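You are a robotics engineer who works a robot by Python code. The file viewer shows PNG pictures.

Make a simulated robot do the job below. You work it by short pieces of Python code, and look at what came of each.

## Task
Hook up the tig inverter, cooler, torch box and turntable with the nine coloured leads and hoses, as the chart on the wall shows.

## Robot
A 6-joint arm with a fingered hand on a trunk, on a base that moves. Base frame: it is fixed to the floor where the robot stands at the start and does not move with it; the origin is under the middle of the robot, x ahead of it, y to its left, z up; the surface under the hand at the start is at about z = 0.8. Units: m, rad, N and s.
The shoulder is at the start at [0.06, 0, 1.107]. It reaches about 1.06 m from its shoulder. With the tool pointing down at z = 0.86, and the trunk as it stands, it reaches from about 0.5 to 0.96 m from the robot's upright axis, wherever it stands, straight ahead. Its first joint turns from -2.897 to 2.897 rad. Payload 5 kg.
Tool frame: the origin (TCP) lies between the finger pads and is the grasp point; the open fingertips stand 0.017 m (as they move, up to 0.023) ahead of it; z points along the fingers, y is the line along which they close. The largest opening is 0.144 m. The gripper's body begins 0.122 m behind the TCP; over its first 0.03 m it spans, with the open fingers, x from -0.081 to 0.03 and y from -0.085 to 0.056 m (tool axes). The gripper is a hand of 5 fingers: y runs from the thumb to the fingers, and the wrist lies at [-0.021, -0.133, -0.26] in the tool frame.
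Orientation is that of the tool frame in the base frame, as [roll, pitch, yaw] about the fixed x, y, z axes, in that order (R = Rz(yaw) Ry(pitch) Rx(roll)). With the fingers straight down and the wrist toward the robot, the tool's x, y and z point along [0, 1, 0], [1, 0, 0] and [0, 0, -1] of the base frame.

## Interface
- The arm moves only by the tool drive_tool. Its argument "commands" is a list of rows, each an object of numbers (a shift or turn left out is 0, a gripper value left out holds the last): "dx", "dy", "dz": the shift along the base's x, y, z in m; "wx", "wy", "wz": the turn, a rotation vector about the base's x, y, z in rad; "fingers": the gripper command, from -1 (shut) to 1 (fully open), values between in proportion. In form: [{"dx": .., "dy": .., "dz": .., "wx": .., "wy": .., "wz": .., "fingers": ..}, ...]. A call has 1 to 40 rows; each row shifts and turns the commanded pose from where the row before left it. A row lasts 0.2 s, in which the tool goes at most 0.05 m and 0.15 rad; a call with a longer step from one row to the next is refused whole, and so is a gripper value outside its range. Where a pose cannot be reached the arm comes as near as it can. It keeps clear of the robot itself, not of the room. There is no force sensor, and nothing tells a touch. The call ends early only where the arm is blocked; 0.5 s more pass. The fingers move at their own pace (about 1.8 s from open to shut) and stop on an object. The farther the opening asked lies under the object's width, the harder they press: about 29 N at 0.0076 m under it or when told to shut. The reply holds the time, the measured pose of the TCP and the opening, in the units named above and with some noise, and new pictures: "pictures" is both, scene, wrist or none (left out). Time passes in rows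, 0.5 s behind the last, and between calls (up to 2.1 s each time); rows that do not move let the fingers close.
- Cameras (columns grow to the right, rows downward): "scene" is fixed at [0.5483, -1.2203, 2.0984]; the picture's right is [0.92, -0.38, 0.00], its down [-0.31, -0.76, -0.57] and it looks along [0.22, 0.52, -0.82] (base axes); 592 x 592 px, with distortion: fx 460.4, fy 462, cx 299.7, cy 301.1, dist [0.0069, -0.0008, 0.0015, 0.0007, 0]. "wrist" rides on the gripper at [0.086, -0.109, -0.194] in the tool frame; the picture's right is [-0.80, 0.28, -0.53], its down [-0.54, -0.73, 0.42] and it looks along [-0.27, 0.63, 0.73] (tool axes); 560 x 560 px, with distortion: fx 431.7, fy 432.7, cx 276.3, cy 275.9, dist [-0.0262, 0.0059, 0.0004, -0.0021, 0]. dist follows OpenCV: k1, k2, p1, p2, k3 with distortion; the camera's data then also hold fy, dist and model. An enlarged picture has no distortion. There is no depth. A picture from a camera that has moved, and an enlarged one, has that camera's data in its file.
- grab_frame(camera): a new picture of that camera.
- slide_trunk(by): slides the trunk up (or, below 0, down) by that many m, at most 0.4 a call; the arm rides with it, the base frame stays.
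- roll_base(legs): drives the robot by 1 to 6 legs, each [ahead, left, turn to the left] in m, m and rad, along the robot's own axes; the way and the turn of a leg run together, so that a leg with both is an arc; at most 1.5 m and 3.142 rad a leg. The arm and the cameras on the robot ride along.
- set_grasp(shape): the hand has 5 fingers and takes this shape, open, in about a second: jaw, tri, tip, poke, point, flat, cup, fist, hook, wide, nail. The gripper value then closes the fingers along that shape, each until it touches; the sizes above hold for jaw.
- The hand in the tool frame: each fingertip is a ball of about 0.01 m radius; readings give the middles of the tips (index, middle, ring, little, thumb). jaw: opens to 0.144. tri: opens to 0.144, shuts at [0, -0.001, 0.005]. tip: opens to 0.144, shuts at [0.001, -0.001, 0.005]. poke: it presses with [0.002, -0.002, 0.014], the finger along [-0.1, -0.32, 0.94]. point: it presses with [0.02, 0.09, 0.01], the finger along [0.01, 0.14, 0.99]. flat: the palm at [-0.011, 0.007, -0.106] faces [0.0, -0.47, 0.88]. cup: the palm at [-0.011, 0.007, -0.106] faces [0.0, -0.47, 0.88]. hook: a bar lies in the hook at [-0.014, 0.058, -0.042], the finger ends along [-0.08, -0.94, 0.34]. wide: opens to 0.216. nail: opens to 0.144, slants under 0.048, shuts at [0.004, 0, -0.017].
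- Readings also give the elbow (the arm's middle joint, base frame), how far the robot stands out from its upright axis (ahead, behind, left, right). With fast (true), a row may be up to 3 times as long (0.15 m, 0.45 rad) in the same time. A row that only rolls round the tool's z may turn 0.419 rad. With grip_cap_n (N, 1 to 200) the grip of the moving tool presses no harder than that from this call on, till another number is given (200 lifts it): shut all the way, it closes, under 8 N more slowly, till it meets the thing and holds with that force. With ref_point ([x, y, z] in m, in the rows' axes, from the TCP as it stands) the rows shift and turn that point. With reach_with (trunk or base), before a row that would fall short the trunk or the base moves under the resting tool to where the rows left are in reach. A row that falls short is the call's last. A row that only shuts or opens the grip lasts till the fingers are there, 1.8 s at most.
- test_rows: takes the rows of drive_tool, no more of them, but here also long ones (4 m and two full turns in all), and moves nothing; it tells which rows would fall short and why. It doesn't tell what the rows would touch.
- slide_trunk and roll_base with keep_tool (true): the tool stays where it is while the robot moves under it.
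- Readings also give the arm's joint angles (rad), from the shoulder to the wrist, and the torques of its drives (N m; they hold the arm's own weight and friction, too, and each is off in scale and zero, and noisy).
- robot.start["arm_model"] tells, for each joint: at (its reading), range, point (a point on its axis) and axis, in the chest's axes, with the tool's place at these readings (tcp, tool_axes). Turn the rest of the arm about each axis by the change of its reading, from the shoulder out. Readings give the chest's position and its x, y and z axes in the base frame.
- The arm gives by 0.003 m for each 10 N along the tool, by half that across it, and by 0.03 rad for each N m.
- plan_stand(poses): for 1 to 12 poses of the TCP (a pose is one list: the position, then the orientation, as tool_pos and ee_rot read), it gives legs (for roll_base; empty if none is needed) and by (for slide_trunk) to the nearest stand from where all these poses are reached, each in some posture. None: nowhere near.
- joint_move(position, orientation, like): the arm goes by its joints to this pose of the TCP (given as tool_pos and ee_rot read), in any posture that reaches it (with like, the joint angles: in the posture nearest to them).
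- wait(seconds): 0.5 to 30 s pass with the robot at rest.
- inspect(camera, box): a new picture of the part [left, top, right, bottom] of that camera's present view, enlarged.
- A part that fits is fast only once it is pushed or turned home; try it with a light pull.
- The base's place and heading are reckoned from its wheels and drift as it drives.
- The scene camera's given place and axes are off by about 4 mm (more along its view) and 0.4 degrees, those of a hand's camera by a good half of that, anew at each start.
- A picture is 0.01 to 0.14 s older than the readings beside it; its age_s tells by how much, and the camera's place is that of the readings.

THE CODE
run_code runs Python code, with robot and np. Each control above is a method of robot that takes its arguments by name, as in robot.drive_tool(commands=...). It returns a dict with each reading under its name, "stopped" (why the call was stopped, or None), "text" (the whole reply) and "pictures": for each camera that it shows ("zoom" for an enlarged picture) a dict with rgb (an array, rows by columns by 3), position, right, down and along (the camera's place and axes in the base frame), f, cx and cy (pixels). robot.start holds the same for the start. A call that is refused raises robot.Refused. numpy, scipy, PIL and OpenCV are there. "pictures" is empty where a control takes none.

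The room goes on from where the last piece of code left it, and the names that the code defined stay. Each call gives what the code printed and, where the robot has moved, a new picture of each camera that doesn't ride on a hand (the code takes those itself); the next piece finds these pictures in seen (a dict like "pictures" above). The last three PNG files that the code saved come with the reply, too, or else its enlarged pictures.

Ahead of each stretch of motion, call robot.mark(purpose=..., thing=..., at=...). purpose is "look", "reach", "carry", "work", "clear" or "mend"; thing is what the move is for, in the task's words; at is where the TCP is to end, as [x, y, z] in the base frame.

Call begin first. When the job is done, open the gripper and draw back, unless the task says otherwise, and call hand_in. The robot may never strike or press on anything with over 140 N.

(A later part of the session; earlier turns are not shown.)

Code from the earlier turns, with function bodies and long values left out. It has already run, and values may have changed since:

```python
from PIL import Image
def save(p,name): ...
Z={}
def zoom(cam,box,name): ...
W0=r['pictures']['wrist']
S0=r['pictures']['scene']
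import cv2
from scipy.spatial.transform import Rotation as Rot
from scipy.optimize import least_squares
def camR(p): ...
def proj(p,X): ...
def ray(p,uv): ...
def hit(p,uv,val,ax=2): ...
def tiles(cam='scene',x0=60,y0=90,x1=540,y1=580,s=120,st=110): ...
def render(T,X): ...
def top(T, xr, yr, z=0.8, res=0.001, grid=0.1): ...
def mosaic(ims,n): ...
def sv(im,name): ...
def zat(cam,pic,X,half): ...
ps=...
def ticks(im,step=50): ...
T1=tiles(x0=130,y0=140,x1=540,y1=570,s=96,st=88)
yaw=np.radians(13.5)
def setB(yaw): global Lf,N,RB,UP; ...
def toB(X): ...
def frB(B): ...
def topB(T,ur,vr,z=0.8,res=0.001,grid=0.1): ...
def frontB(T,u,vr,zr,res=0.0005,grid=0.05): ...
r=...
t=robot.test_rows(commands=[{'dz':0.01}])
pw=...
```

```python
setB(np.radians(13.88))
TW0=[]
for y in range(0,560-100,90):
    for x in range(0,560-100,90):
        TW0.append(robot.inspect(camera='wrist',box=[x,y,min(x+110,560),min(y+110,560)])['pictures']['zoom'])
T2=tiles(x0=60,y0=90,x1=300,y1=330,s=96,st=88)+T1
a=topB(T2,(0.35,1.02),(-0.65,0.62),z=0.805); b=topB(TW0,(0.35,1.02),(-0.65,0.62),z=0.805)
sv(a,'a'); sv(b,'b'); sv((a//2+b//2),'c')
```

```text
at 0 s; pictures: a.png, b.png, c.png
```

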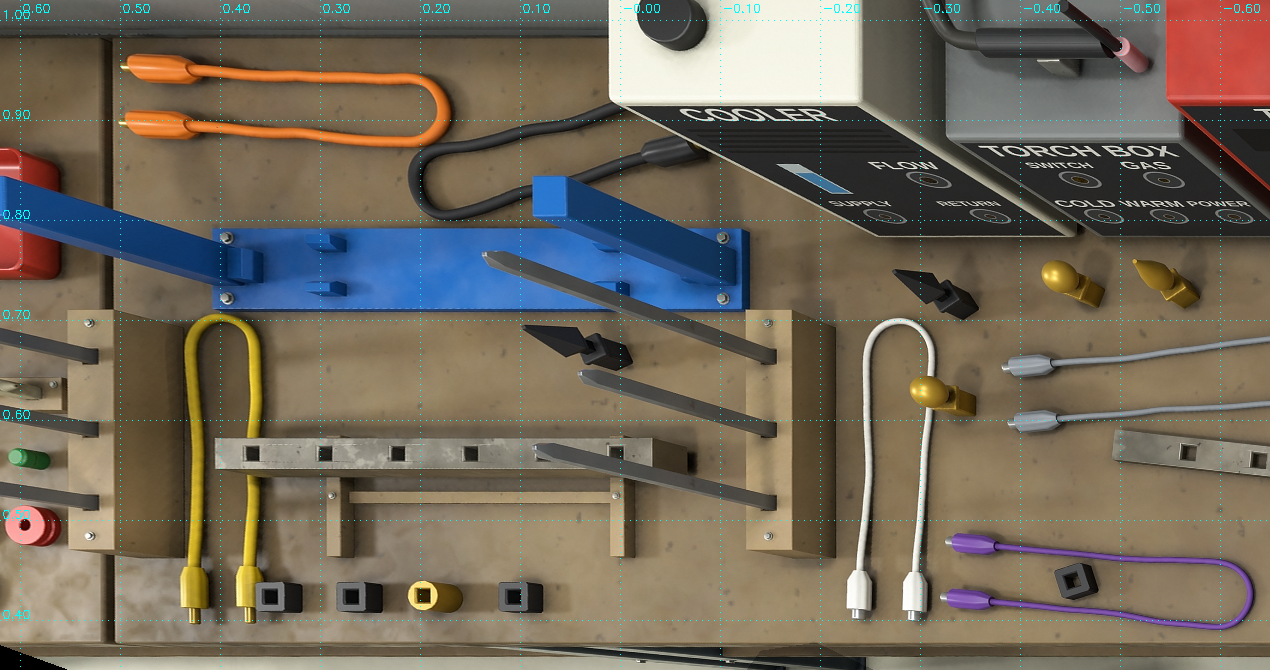

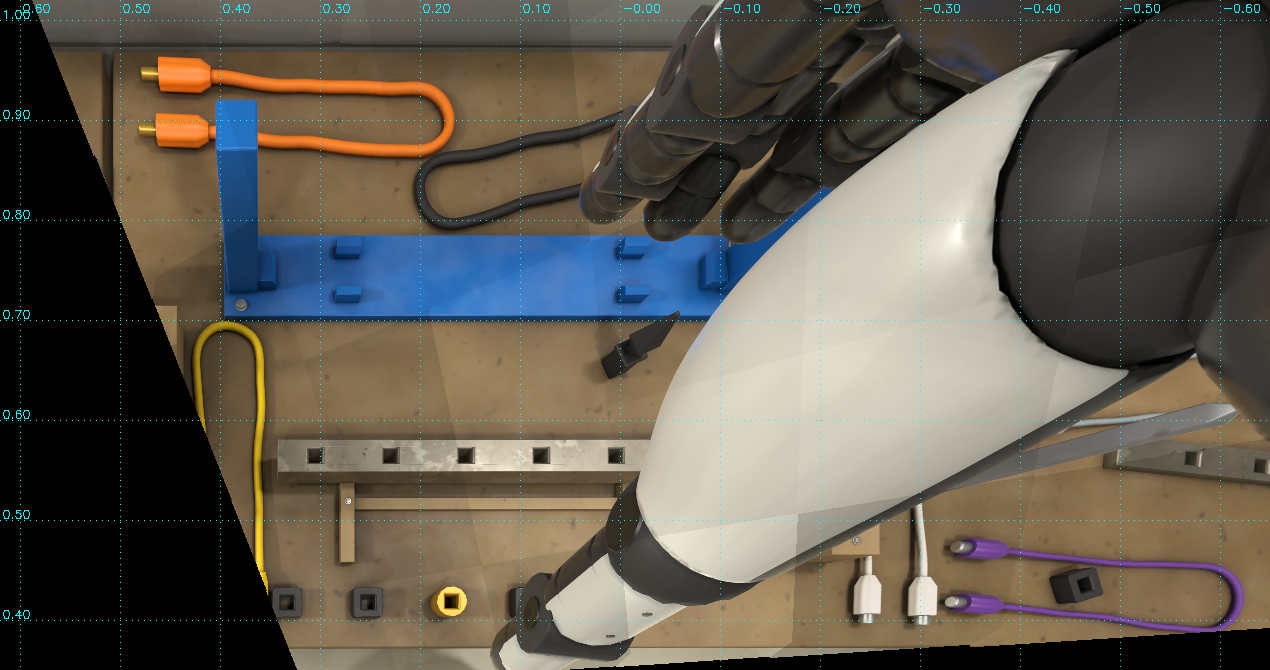

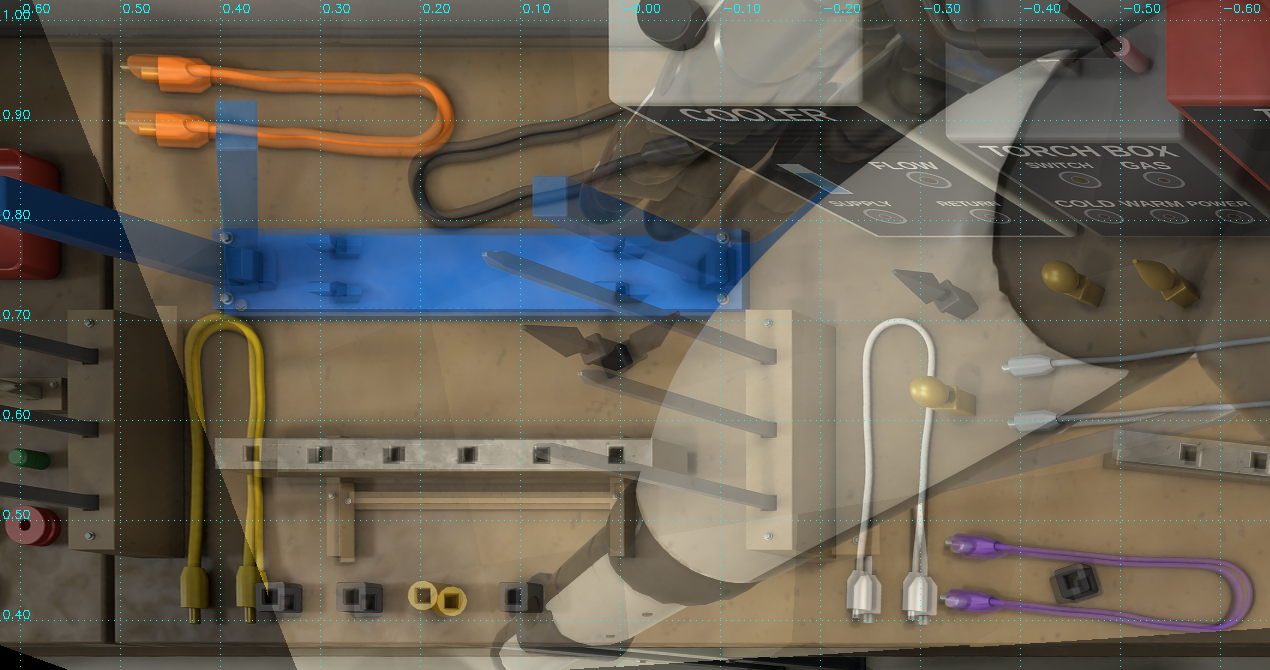

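```python
from scipy import ndimage as ndi
SOCK0={'c_supply':(-0.29,0),'c_return':(-0.393,0),'c_flow':(-0.393,1),'t_cold':(-0.504,0),'t_warm':(-0.568,0),'t_power':(-0.631,0),'t_switch':(-0.532,1),'t_gas':(-0.609,1),
'i_minus':(-0.742,0),'i_gas':(-0.817,0),'i_purge':(-0.892,0),'i_plus':(-0.967,0),'i_pump':(-0.752,1),'i_trigger':(-0.854,1),'i_auto':(-0.956,1),'u_earth':(-1.094,0),'u_purge':(-1.195,0),'u_start':(-1.144,1)}
def samp(p,X,gray=True):
    uv=proj(p,X); im=np.asarray(p['rgb']).astype(float)
    if gray: return ndi.map_coordinates(im.mean(2),[uv[...,1],uv[...,0]],order=1,mode='nearest')
    return np.stack([ndi.map_coordinates(im[...,c],[uv[...,1],uv[...,0]],order=1,mode='nearest') for c in range(3)],-1)
def ringfit(p,c0,search=0.012,R=0.0152,angs=None,verbose=False):
    # c0: bench coords of the ring centre; returns bench coords on the plane u=c0[0]
    g=np.asarray(p['rgb']).astype(float).mean(2); g=ndi.gaussian_filter(g,1.0)
    a=np.linspace(0,2*np.pi,72,endpoint=False) if angs is None else angs
    def S(v,z,r):
        B=np.stack(np.broadcast_arrays(c0[0],v+r*np.cos(a),z+r*np.sin(a)),-1); uv=proj(p,frB(B))
        return ndi.map_coordinates(g,[uv[...,1],uv[...,0]],order=1,mode='nearest')
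    d=np.arange(-search,search+1e-9,0.0005); V,Zz=np.meshgrid(c0[1]+d,c0[2]+d); V=V[...,None]; Zz=Zz[...,None]
    sc=np.clip(S(V,Zz,R)-np.maximum(S(V,Zz,R+0.003),S(V,Zz,R-0.003)),-10,40).mean(-1)
    k=np.unravel_index(sc.argmax(),sc.shape); v,z=V[k][0],Zz[k][0]
    for it in range(3):
        rs=np.arange(R-0.0025,R+0.00251,0.0001)[:,None]; P=S(v,z,rs); base=np.maximum(P[0],P[-1]); w=np.clip(P-(base+P.max(0))/2,0,None)
        ok=(P.max(0)-base>8)&(np.abs(P[0]-P[-1])<35)
        rr=(w*rs).sum(0)/np.maximum(w.sum(0),1e-9)
        f=lambda x:(x[2]+x[0]*np.cos(a[ok])+x[1]*np.sin(a[ok])-rr[ok])*1000
        s=least_squares(f,[0,0,R],loss='soft_l1',f_scale=0.1); v+=s.x[0]; z+=s.x[1]
    return np.array([c0[0],v,z]),s.x[2],ok.mean(),np.std(s.fun),sc.max()
SZ={}; SOBS={}
for k,(v,row) in SOCK0.items():
    c=np.array([0.785,v-0.005,0.85+0.076*row]); p=zat('scene',S0,frB(c),20); SZ[k]=p
    c1,r,okf,sd,sc=ringfit(p,c); SOBS[k]=frB(c1); print(k,c1,round(r,5),round(okf,2),round(sd,3),round(sc,1))
sv(np.vstack([frontB(T1,u,(-0.76,-0.26),(0.78,0.90),res=0.0004,grid=0.02) for u in (0.735,0.72,0.705,0.625)]),'a')
sv(topB(T1,(0.58,0.80),(-0.76,-0.26),z=0.80,res=0.0004,grid=0.02),'b')
```

```text
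c_supply [ 0.785  -0.3004  0.8488] 0.01496 1.0 0.066 40.0
c_return [ 0.785  -0.4022  0.8488] 0.01496 1.0 0.067 40.0
c_flow [ 0.785  -0.4018  0.9245] 0.01498 1.0 0.059 40.0
t_cold [ 0.785  -0.5119  0.8487] 0.01498 1.0 0.06 40.0
t_warm [ 0.785  -0.575   0.8487] 0.01496 1.0 0.048 40.0
t_power [ 0.785  -0.638   0.8487] 0.01498 1.0 0.055 40.0
t_switch [ 0.785  -0.5391  0.9246] 0.01497 1.0 0.068 40.0
t_gas [ 0.785  -0.6153  0.9246] 0.01497 1.0 0.061 40.0
i_minus [ 0.785  -0.7474  0.8486] 0.01494 1.0 0.039 40.0
i_gas [ 0.785  -0.8218  0.8486] 0.01496 1.0 0.051 40.0
i_purge [ 0.785  -0.8972  0.8485] 0.01499 1.0 0.046 40.0
i_plus [ 0.785  -0.9714  0.8485] 0.015 1.0 0.047 40.0
i_pump [ 0.785  -0.7575  0.9244] 0.015 1.0 0.048 40.0
i_trigger [ 0.785  -0.8592  0.9243] 0.01498 1.0 0.043 40.0
i_auto [ 0.785  -0.961   0.9243] 0.01498 1.0 0.043 40.0
u_earth [ 0.785  -1.0982  0.8484] 0.01498 1.0 0.044 40.0
u_purge [ 0.785  -1.2001  0.8484] 0.01498 1.0 0.044 40.0
u_start [ 0.785  -1.1492  0.9244] 0.01497 1.0 0.042 40.0
at 0 s; pictures: a.png, b.png
```

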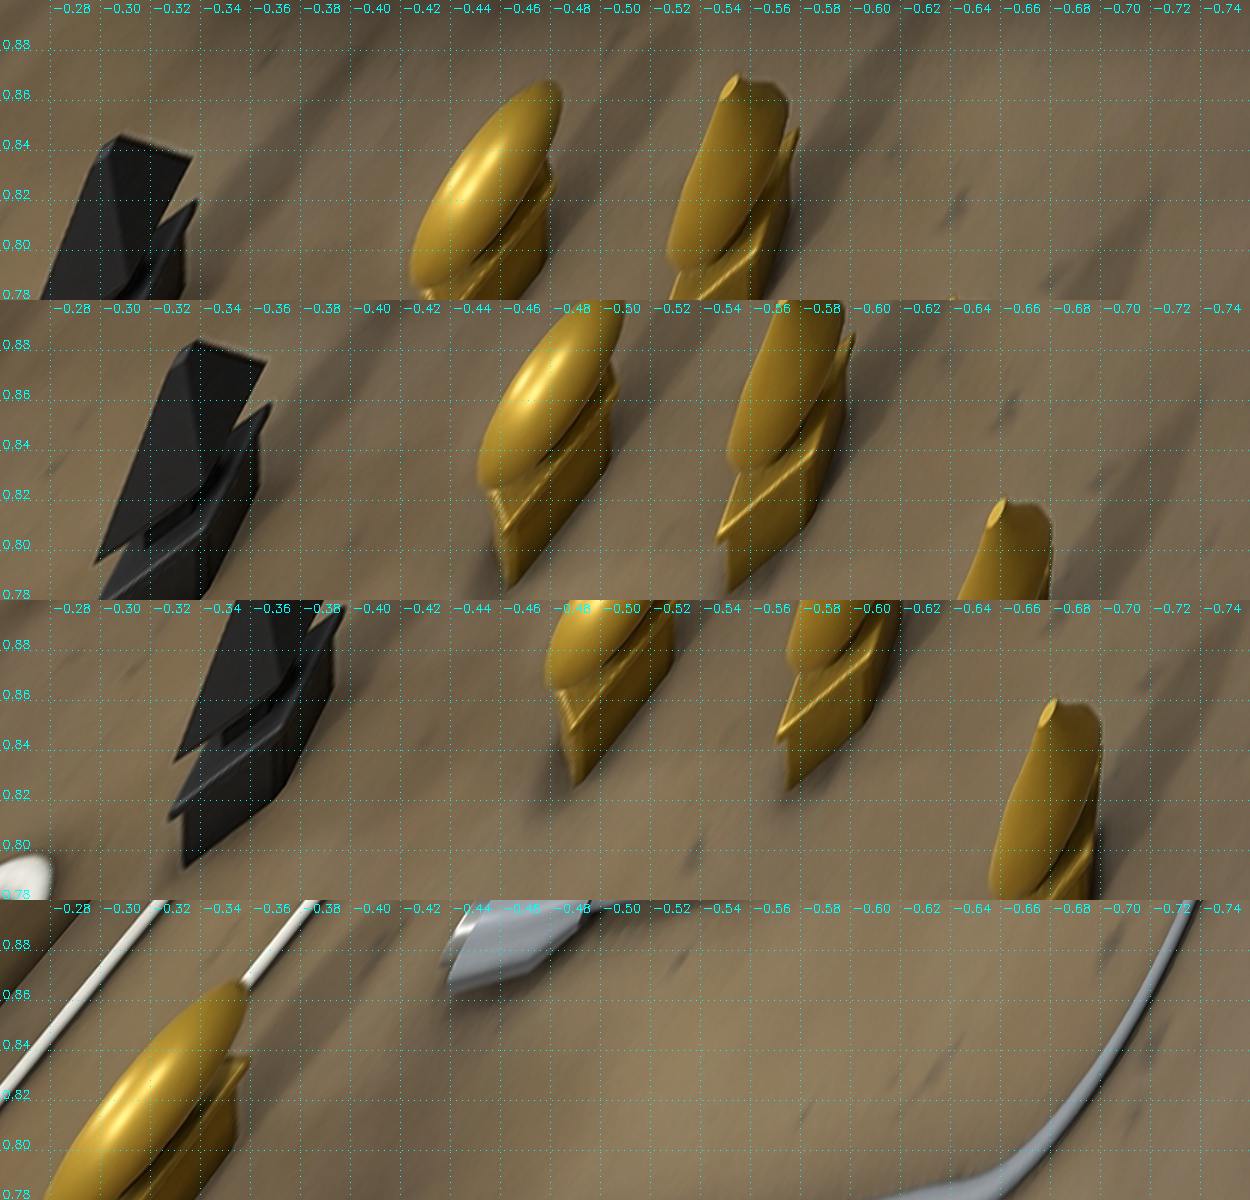

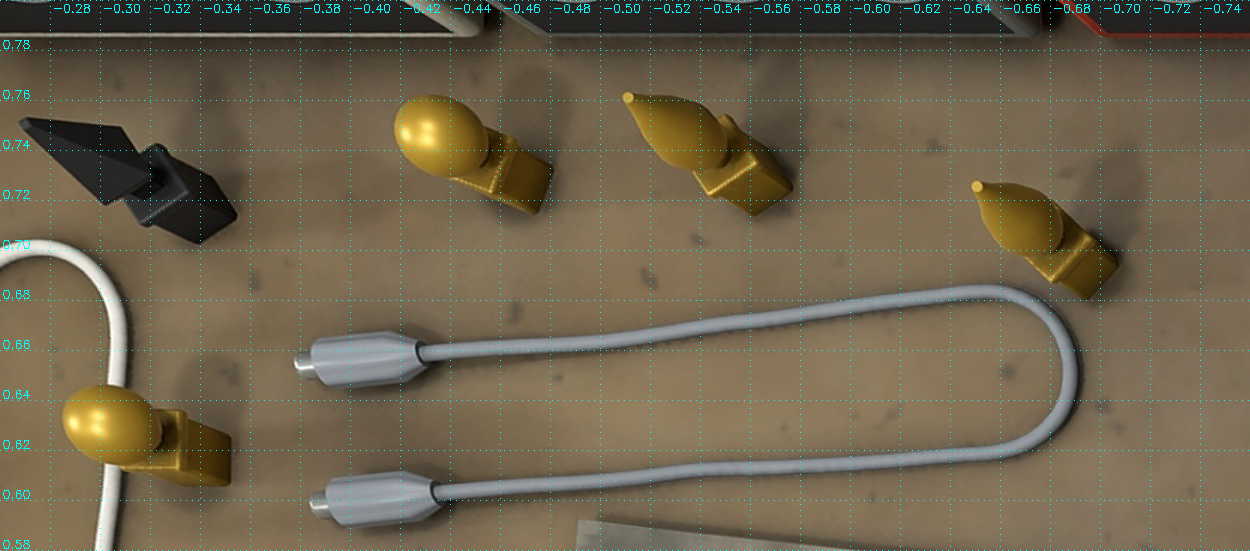

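```python
LOG=[]
def note(r):
    global last
    if 'tool_pos' in r: last=r; LOG.append({k:v for k,v in r.items() if k!='pictures'})
    return r
robot.mark(purpose='reach',thing='leads',at=[0.373,0.347,1.183])
r=note(robot.set_grasp(shape='tip')); print(r['text'])
w=robot.grab_frame(camera='wrist')['pictures']['wrist']; sv(ticks(w['rgb']),'a'); print(w['position'],w['along'])
sv(robot.inspect(camera='scene',box=[0,20,130,150])['pictures']['zoom']['rgb'],'b')
```

```text
time: 0.9
tool_pos: [0.3727, 0.3474, 1.1822]
ee_rot: [3.141, 0.004, 1.569]
finger_gap: 0.1399
shape: tip
fingertips: [[0.0003, 0.0759, 0.0048], [-0.0134, -0.0048, -0.0601], [-0.0357, -0.0111, -0.0719], [-0.0521, -0.012, -0.0814], [-0.0003, -0.0835, 0.0029]]
joint angles: [-1.068, -0.225, 0.0, 1.932, -1.004, 1.377, 0.848]
joint torques: [-0.16, -13.06, 1.13, -16.69, -2.05, -1.4, 0.01]
elbow: [0.0426, -0.0366, 1.4628]
trunk travel left (down, up): [-0.516, 0.074]
robot x, y, heading: [0.0011, 0.0025, -0.004]
stands out: [0.462, 0.319, 0.453, 0.319]
chest position: [0.0004, 0.0021, 1.1066]
chest axes: [[1.0, 0.0, -0.0001], [0.0, 1.0, -0.0011], [0.0001, 0.0011, 1.0]]
[0.2625 0.4345 1.3773] [ 0.6265 -0.2689 -0.7316]
at 1 s; pictures: scene, a.png, b.png
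```

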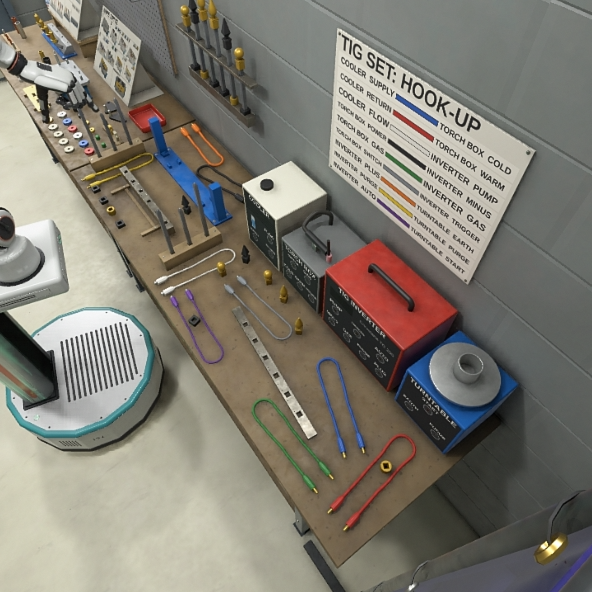

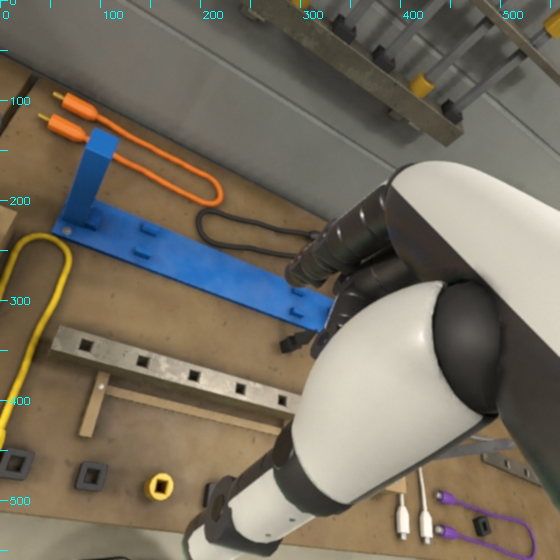

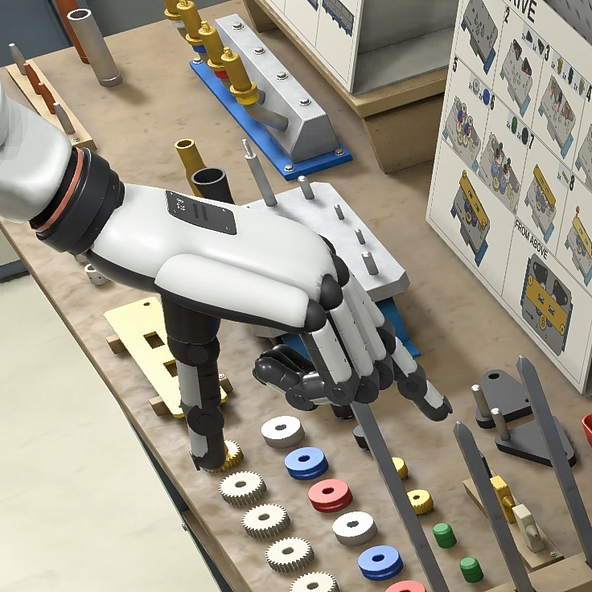

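```python
AM=robot.start['arm_model']; JI=[0,1,3,4,5,6]
Q0=np.array(AM['at'])[JI]; PT=np.array(AM['point'])[JI]; AX=np.array(AM['axis'])[JI]; AX/=np.linalg.norm(AX,axis=1)[:,None]
QR=np.array(AM['range'])[JI]; TCP0=np.array(AM['tcp']); RT0=Rot.from_matrix(np.array(AM['tool_axes']).T).as_matrix()
def rod(a,t):
    K=np.array([[0,-a[2],a[1]],[a[2],0,-a[0]],[-a[1],a[0],0]]); return np.eye(3)+np.sin(t)*K+(1-np.cos(t))*K@K
def fk(q,full=False):
    R=np.eye(3); p=np.zeros(3); P=[];A=[]
    for i in range(6):
        P.append(R@PT[i]+p); A.append(R@AX[i]); Ri=rod(AX[i],q[i]-Q0[i]); p=p+R@(PT[i]-Ri@PT[i]); R=R@Ri
    t=R@TCP0+p
    return (t,R@RT0,np.array(P),np.array(A)) if full else (t,R@RT0)
def rv(R): return Rot.from_matrix(R).as_rotvec()
def ik(p,R,q,it=40,lim=True):
    q=np.array(q,float)
    for _ in range(it):
        t,Rc,P,A=fk(q,True); e=np.r_[p-t,0.3*rv(R@Rc.T)]
        J=np.vstack([np.cross(A,t-P).T,0.3*A.T])
        if np.linalg.norm(e)<2e-5: break
        dq=J.T@np.linalg.solve(J@J.T+1e-5*np.eye(6),e); m=np.abs(dq).max()
        q+=dq*min(1,0.4/m)
        if lim: q=np.clip(q,QR[:,0],QR[:,1])
    return q,np.linalg.norm(e),np.linalg.svd(J,compute_uv=False)[-1]
def chest_of(stand):  # stand=(u,v,heading rel. bench,z)
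    return frB([stand[0],stand[1],stand[3]]), RB@Rot.from_euler('z',stand[2]).as_matrix()
def ikw(p,R,q,chest,**k): return ik(chest[1].T@(p-chest[0]),chest[1].T@R,q,**k)
def allik(p,R,chest,n=30,seed=0):
    rg=np.random.default_rng(seed); S=[]
    for _ in range(n):
        q=rg.uniform(QR[:,0],QR[:,1]); d=chest[1].T@(p-chest[0]); q[0]=-np.arctan2(d[1],d[0]); q[1]=0.5;q[2]=1.3
        q,e,s=ikw(p,R,q,chest,it=60,lim=False); q=(q+np.pi)%(2*np.pi)-np.pi
        if e<1e-4 and q[2]>0 and not any(np.abs(q-x[0]).max()<0.02 for x in S): S.append((q,s))
    return S
def HR(psi,th=30,roll=0):
    # pin heading psi (deg, bench frame, 0 = into the panels), lean th towards the pin, roll about the pin
    R0=np.array([[1,0,0],[0,-1,0],[0,0,-1.]]).T
    return RB@Rot.from_euler('z',psi,degrees=True).as_matrix()@Rot.from_euler('x',roll,degrees=True).as_matrix()@Rot.from_euler('y',-th,degrees=True).as_matrix()@R0
print(toB(HR(0).T))
def toolR(r): return Rot.from_euler('xyz',r['ee_rot']).as_matrix()
# hand points from the scene picture
pz=robot.inspect(camera='scene',box=[0,20,130,150])['pictures']['zoom']
Rt=toolR(last); pt=np.array(last['tool_pos'])
def hit_tool(p,uv,xv,Rt,pt,ax=0):
    o=Rt.T@(p['position']-pt); d=Rt.T@ray(p,uv); return o+d*(xv-o[ax])/d[ax]
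for n,uv,x in [('little tip',(268,368),-0.052),('index tip',(436,406),0),('thumb tip',(207,456),0),('little MCP',(313,318),-0.062),('little PIP',(342,391),-0.06),('little DIP',(300,383),-0.056),('ring MCP',(330,292),-0.039),('ring PIP',(365,388),-0.038),('mid PIP',(383,375),-0.015),('mid MCP',(335,268),-0.015),('idx PIP',(385,338),0.003),('idx DIP',(410,385),0.001),('th IP',(204,420),0),('th MCP',(197,352),0),('th base',(185,300),0),('wrist',(80,205),-0.021)]:
    print(n,hit_tool(pz,uv,x,Rt,pt))
ch=chest_of((0.02,-0.45,0,1.107))
for nm,B,psi in [('ins',(0.76,-0.55,0.85),0),('left',(0.6,-0.41,0.81),90),('right',(0.6,-1.0,0.81),-90),('toward',(0.43,-0.25,0.81),180)]:
    print(nm)
    for q,s in allik(frB(B),HR(psi),ch): print('  ',q.round(2),round(s,3))
```

```text
[[ 0.866 -0.     0.5  ]
 [ 0.    -1.     0.   ]
 [ 0.5   -0.    -0.866]]
little tip [-0.052  -0.0112 -0.0837]
index tip [ 0.      0.0797 -0.0018]
thumb tip [ 0.     -0.0824 -0.0021]
little MCP [-0.062   0.0304 -0.1159]
little PIP [-0.06    0.0284 -0.0615]
little DIP [-0.056   0.0044 -0.071 ]
ring MCP [-0.039   0.0453 -0.1186]
ring PIP [-0.038   0.0414 -0.0478]
mid PIP [-0.015   0.0544 -0.0414]
mid MCP [-0.015   0.0525 -0.1213]
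idx PIP [ 0.003   0.0642 -0.0573]
idx DIP [ 0.001   0.068  -0.0209]
th IP [ 0.     -0.0729 -0.0285]
th MCP [ 0.     -0.0565 -0.0766]
th base [ 0.     -0.0485 -0.1128]
wrist [-0.021  -0.0782 -0.1949]
ins
   [-0.06  0.66  1.81 -1.55  0.81  2.71] 0.079
   [-0.07  0.66  1.81  2.01 -0.81 -0.01] 0.079
left
   [ 0.27  0.53  2.23  1.71  0.71 -2.06] 0.071
   [ 0.27  0.53  2.23 -1.06 -0.71  1.45] 0.071
right
toward
   [-0.14  0.69  1.9   0.43  1.33 -2.21] 0.127
   [-0.13  0.69  1.9  -1.97 -1.33  1.69] 0.123
at 1 s; pictures: 146_zoom.png
```

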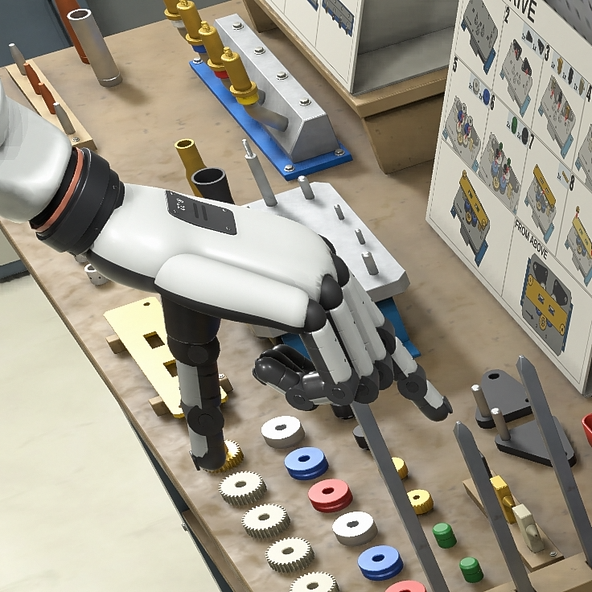

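```python
for zc in (1.107,0.95):
  for B in [(0.62,-0.55,0.81),(0.62,-0.55,1.2),(0.62,-0.2,0.81),(0.62,-0.8,0.81)]:
    ch=chest_of((0.02,-0.45,0,zc)); print('zc',zc,B)
    sols=allik(frB(B),HR(0),ch,n=14)
    for q0,s in sols:
        out={}
        for sg in (1,-1):
            q=q0.copy()
            for psi in range(0,sg*211,sg*5):
                q2,e,s=ikw(frB(B),HR(psi),q,ch,lim=False)
                if e>1e-3: break
                q=q2
                if psi%45==0: out[psi]=q[3:].round(1).tolist()
        print('   ',q0[:3].round(2),' '.join('%d:%s'%(k,out[k]) for k in sorted(out)))
```

```text
zc 1.107 (0.62, -0.55, 0.81)
    [-0.09  0.52  2.26] -180:[-0.3, 2.2, -2.6] -135:[-1.0, 2.6, -3.3] -90:[-1.0, 2.0, -3.4] -45:[-1.2, 1.4, -3.4] 0:[-1.9, 0.8, -3.1] 45:[-3.5, 0.6, -2.5] 90:[-5.0, 0.8, -1.9] 135:[-5.9, 1.5, -2.0] 180:[-6.6, 2.2, -2.6]
    [-0.09  0.52  2.25] -180:[4.4, -2.2, 2.1] -135:[4.2, -2.6, 1.9] -90:[3.4, -2.0, 1.0] -45:[2.7, -1.4, 0.5] 0:[1.7, -0.8, 0.5] 45:[-0.0, -0.6, 1.0] 90:[-1.5, -0.8, 1.7] 135:[-1.9, -1.5, 2.0] 180:[-1.9, -2.2, 2.1]
zc 1.107 (0.62, -0.55, 1.2)
    [-0.09 -0.16  1.94] -45:[-1.5, 2.2, 2.0] 0:[-1.2, 1.3, 1.8] 45:[-0.0, 0.7, 0.4] 90:[0.4, 1.3, -1.0] 135:[0.0, 2.2, -1.8]
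    [-0.09 -0.16  1.94] -45:[3.1, -2.2, 0.3] 0:[2.7, -1.3, -0.7] 45:[3.5, -0.7, -2.4] 90:[4.3, -1.3, -3.4] 135:[4.7, -2.2, -3.4]
zc 1.107 (0.62, -0.2, 0.81)
    [-0.78  0.77  1.74] -45:[-1.1, 2.0, 2.7] 0:[-1.3, 1.3, 2.8] 45:[-2.1, 0.7, 3.2] 90:[-3.9, 0.5, 4.1] 135:[-5.3, 1.0, 4.5] 180:[-6.1, 1.7, 4.3]
    [-0.78  0.77  1.74] -45:[3.3, -2.0, 0.9] 0:[2.6, -1.3, 0.4] 45:[1.4, -0.7, 0.4] 90:[-0.5, -0.5, 1.2] 135:[-1.7, -1.0, 1.9] 180:[-1.9, -1.7, 2.2]
zc 1.107 (0.62, -0.8, 0.81)
    [0.5  0.6  2.09] -90:[-1.2, 1.9, -3.7] -45:[-1.4, 1.1, -3.5] 0:[-2.4, 0.5, -3.0] 45:[-4.5, 0.5, -1.8] 90:[-5.6, 1.2, -1.7]
    [0.5  0.6  2.09] -90:[3.2, -1.9, 0.7] -45:[2.3, -1.1, 0.2] 0:[1.0, -0.5, 0.4] 45:[-1.1, -0.5, 1.6] 90:[-1.8, -1.2, 2.1]
zc 0.95 (0.62, -0.55, 0.81)
    [-0.09  0.13  2.26] -90:[-1.3, 2.4, 2.5] -45:[-1.2, 1.6, 2.6] 0:[-1.5, 0.9, 2.6] 45:[-4.0, 0.1, 4.7] 90:[-5.4, 0.9, 4.8] 135:[-6.0, 1.7, 4.4] 180:[-6.8, 2.5, 3.6]
    [-0.09  0.13  2.26] -90:[3.6, -2.4, 1.2] -45:[2.9, -1.6, 0.4] 0:[2.1, -0.9, -0.1] 45:[-0.8, -0.1, 1.6] 90:[-1.8, -0.9, 2.2] 135:[-1.9, -1.7, 2.3] 180:[-1.7, -2.5, 2.4]
zc 0.95 (0.62, -0.55, 1.2)
    [-0.09 -0.12  1.52] -45:[-2.0, 2.7, 1.2] 0:[-1.2, 1.6, 1.4] 45:[-0.2, 1.1, 0.3] 90:[0.2, 1.7, -0.9]
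    [-0.09 -0.12  1.52] -45:[3.5, -2.7, 0.5] 0:[2.9, -1.6, -0.8] 45:[3.5, -1.1, -2.2] 90:[4.4, -1.7, -3.0]
zc 0.95 (0.62, -0.2, 0.81)
    [-0.78  0.49  1.74] -45:[-1.3, 2.3, 2.4] 0:[-1.3, 1.5, 2.5] 45:[-1.5, 0.7, 2.5] 90:[-4.8, 0.3, 5.2] 135:[-5.6, 1.1, 4.8] 180:[-6.2, 1.9, 4.3]
    [-0.78  0.49  1.74] -45:[3.5, -2.3, 1.0] 0:[2.7, -1.5, 0.2] 45:[2.0, -0.7, -0.3] 90:[-1.5, -0.3, 2.2] 135:[-1.8, -1.1, 2.3] 180:[-1.8, -1.9, 2.4]
zc 0.95 (0.62, -0.8, 0.81)
    [0.5  0.25 2.09] -90:[-1.4, 2.2, 2.3] -45:[-1.3, 1.3, 2.4] 0:[-1.5, 0.4, 2.4] 45:[-1.7, -0.5, 2.3] 90:[-1.9, -1.4, 2.4]
    [0.5  0.25 2.09] -90:[3.3, -2.2, 0.7] -45:[2.5, -1.3, 0.0] 0:[1.8, -0.4, -0.5] 45:[1.1, 0.5, -1.1] 90:[0.5, 1.4, -1.5]
at 1 s; pictures: none, as the robot has not moved
```

```python
def axview(T,B,psi,z=None,L=0.09,W=0.05,res=0.0001):
    # view normal to the axis, as the camera sees it: pin to the right
    B=np.array(B,float); d=frB([np.cos(np.radians(psi)),np.sin(np.radians(psi)),0]); c=frB(B)
    return axview2(T,c,d,L,W,res)
def axview2(T,c,d,L=0.09,W=0.05,res=0.0001,grid=0.005):
    n=np.cross(T[0]['position']-c,d); n/=np.linalg.norm(n)
    s=np.arange(-L/2,L/2,res); t=np.arange(W/2,-W/2,-res)
    im=render(T,c+s[None,:,None]*d+t[:,None,None]*n).copy()
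    if grid:
        st=int(round(grid/res))
        for k in range(0,im.shape[1],st): im[::8,k]=(0,255,255)
        for k in range(0,im.shape[0],st): im[k,::8]=(0,255,255)
    return im
ims=[]
for B,psi in [((0.498,-1.093,0.809),-88),((0.462,-1.172,0.809),183),((0.425,-0.294,0.811),180),((0.598,-0.412,0.811),95)]:
    ims.append(axview([zat('scene',S0,frB(B),16)],B,psi,L=0.08,W=0.04))
B=(0.885,0.445,0.814); ims.append(axview([zat('wrist',W0,frB(B),45)],B,90,L=0.08,W=0.04))
B=(0.425,0.42,0.809); ims.append(axview([zat('scene',S0,frB(B),16)],B,180,L=0.08,W=0.04))
sv(mosaic(ims,2),'a')
p=robot.inspect(camera='scene',box=[145,170,245,275])['pictures']['zoom']; sv(ticks(p['rgb']),'b'); Z['pick']=p
p=robot.inspect(camera='scene',box=[65,85,185,205])['pictures']['zoom']; sv(ticks(p['rgb']),'c'); Z['pick2']=p
```

```text
at 1 s; pictures: a.png, b.png, c.png
```

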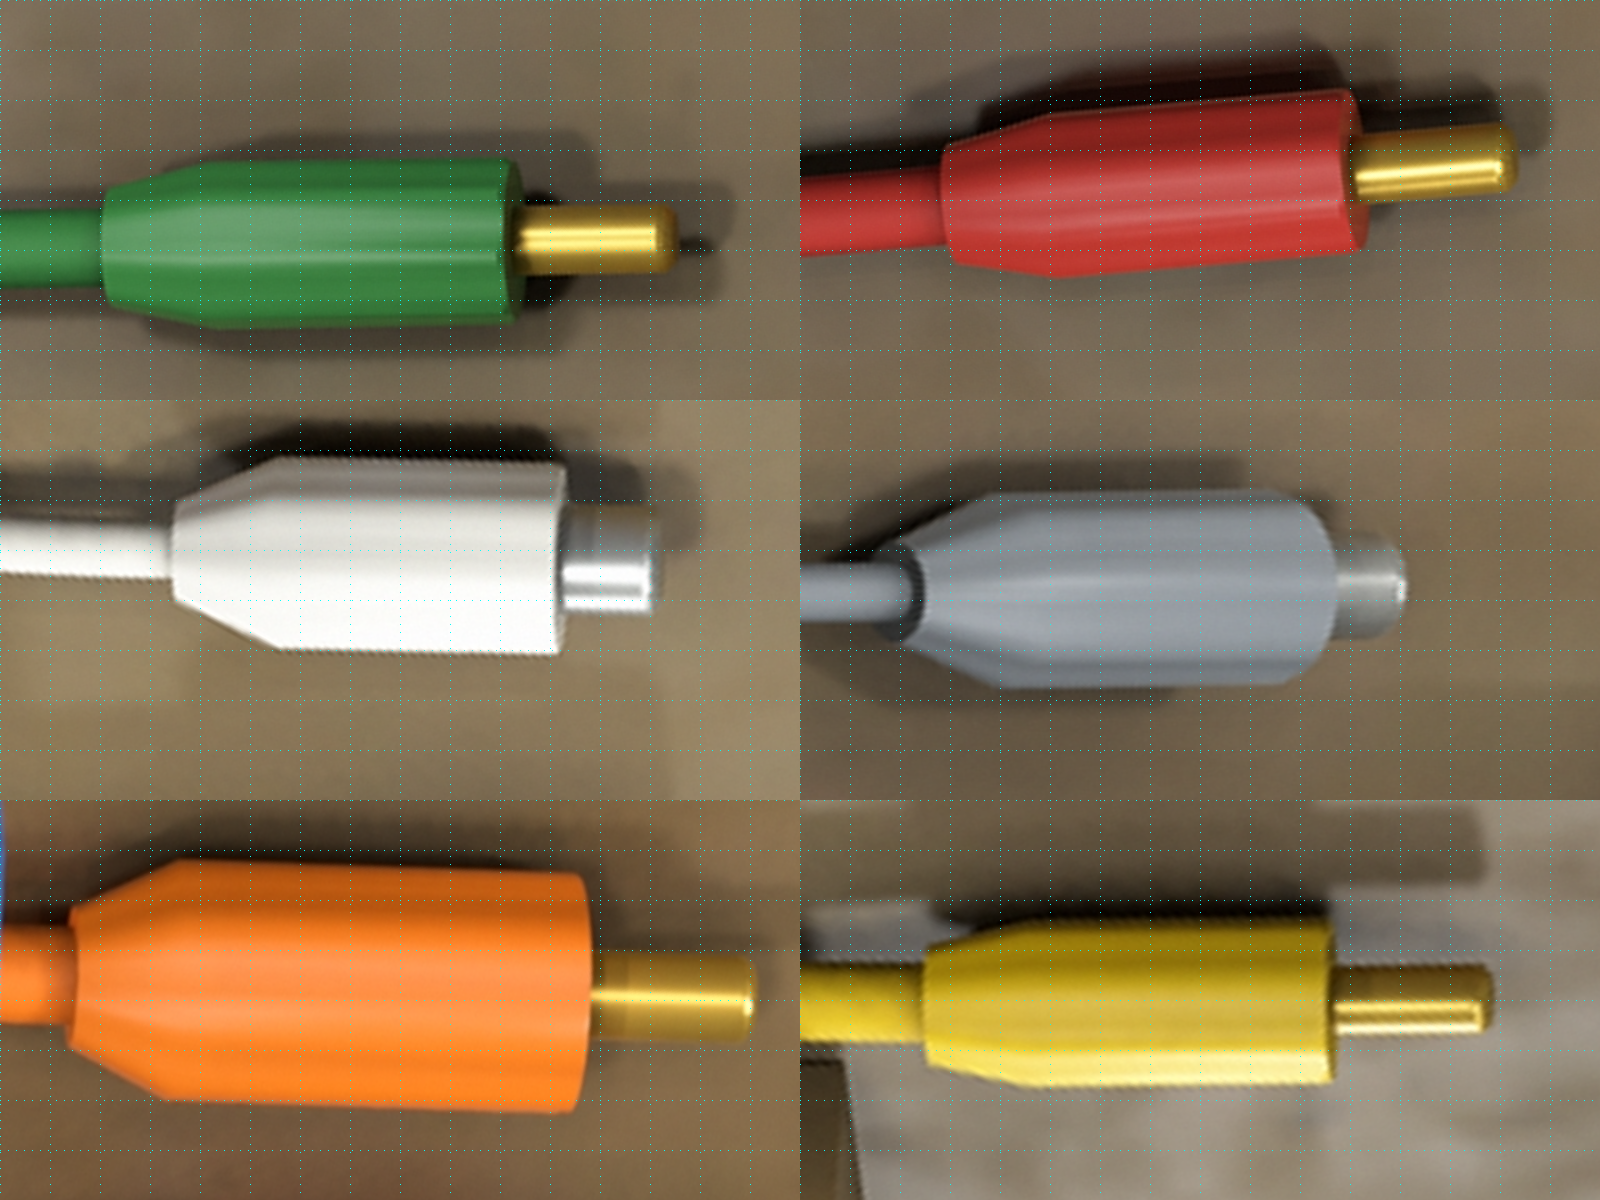

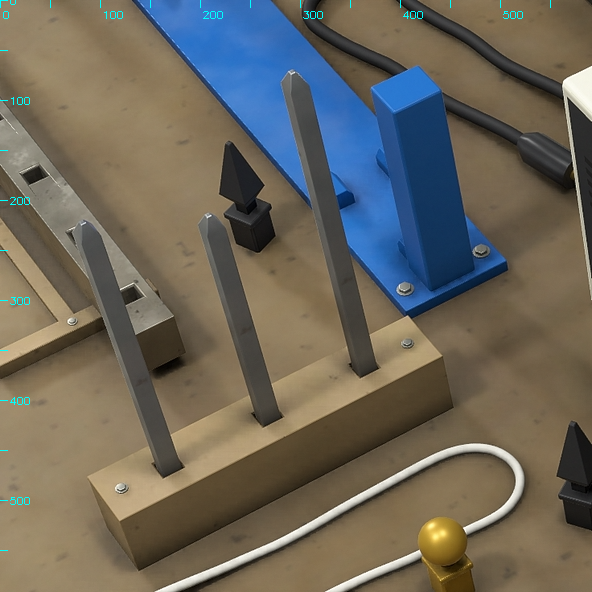

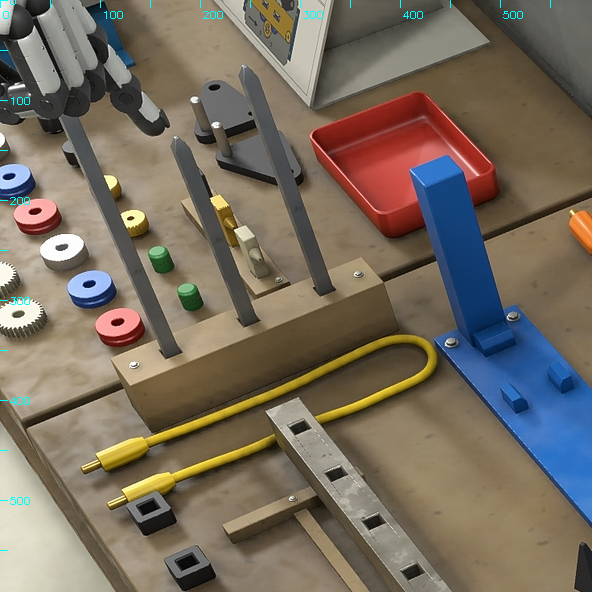

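```python
def vert(p,base_uv,zb,top_uv):
    b=hit(p,base_uv,zb); d=ray(p,top_uv); o=p['position']
    t=np.dot((b-o)[:2],d[:2])/np.dot(d[:2],d[:2]); return toB(b),toB(o+t*d)
p=Z['pick']
print('rack corner',*vert(p,(140,569),0.8,(120,520)))
print('rack corner',*vert(p,(453,407),0.8,(442,356)))
zt=0.855
for b,t in [((167,468),(82,221)),((266,417),(208,214)),((364,369),(292,71))]: print('picket',*vert(p,b,zt,t))
print('post',*vert(p,(427,291),0.81,(391,110)),toB(hit(p,(474,270),0.81)))
print('F6',*vert(p,(252,240),0.8,(229,143)))
print('rail',*vert(p,(157,372),0.8,(137,335)))
p=Z['pick2']
print('rack2',*vert(p,(152,430),0.8,(132,385)),toB(hit(p,(399,330),0.8)))
for b,t in [((170,352),(62,110)),((248,320),(176,137)),((323,289),(245,66))]: print('picket',*vert(p,b,zt,t))
print('post',*vert(p,(472,345),0.81,(424,187)))
p=robot.inspect(camera='scene',box=[235,150,345,290])['pictures']['zoom']; sv(ticks(p['rgb']),'a'); Z['ctop']=p
sv(topB(T2,(0.75,1.02),(-1.3,-0.2),z=1.06,res=0.001,grid=0.05),'b')
p=robot.inspect(camera='scene',box=[280,400,592,592])['pictures']['zoom']; sv(ticks(p['rgb']),'c'); Z['scr']=p
```

```text
rack corner [ 0.4643 -0.2109  0.8   ] [ 0.4636 -0.2108  0.8492]
rack corner [ 0.6946 -0.2108  0.8   ] [ 0.6943 -0.2107  0.8493]
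picket [ 0.5054 -0.1954  0.855 ] [ 0.5061 -0.1956  1.0658]
picket [ 0.5756 -0.1947  0.855 ] [ 0.5765 -0.195   1.0302]
picket [ 0.646  -0.1958  0.855 ] [ 0.6462 -0.1958  1.101 ]
post [ 0.7311 -0.1183  0.81  ] [ 0.7318 -0.1186  0.9709] [ 0.7672 -0.1202  0.81  ]
F6 [0.6617 0.0057 0.8   ] [0.6641 0.0049 0.8888]
rail [ 0.5509 -0.0663  0.8   ] [ 0.5465 -0.0653  0.8376]
rack2 [0.4648 0.446  0.8   ] [0.4652 0.446  0.8473] [0.6943 0.4432 0.8   ]
picket [0.5062 0.4569 0.855 ] [0.5043 0.4572 1.08  ]
picket [0.5767 0.4576 0.855 ] [0.5769 0.4576 1.0286]
picket [0.6464 0.4586 0.855 ] [0.6476 0.4584 1.063 ]
post [0.7334 0.3728 0.81  ] [0.7331 0.3729 0.9671]
at 1 s; pictures: a.png, b.png, c.png
```

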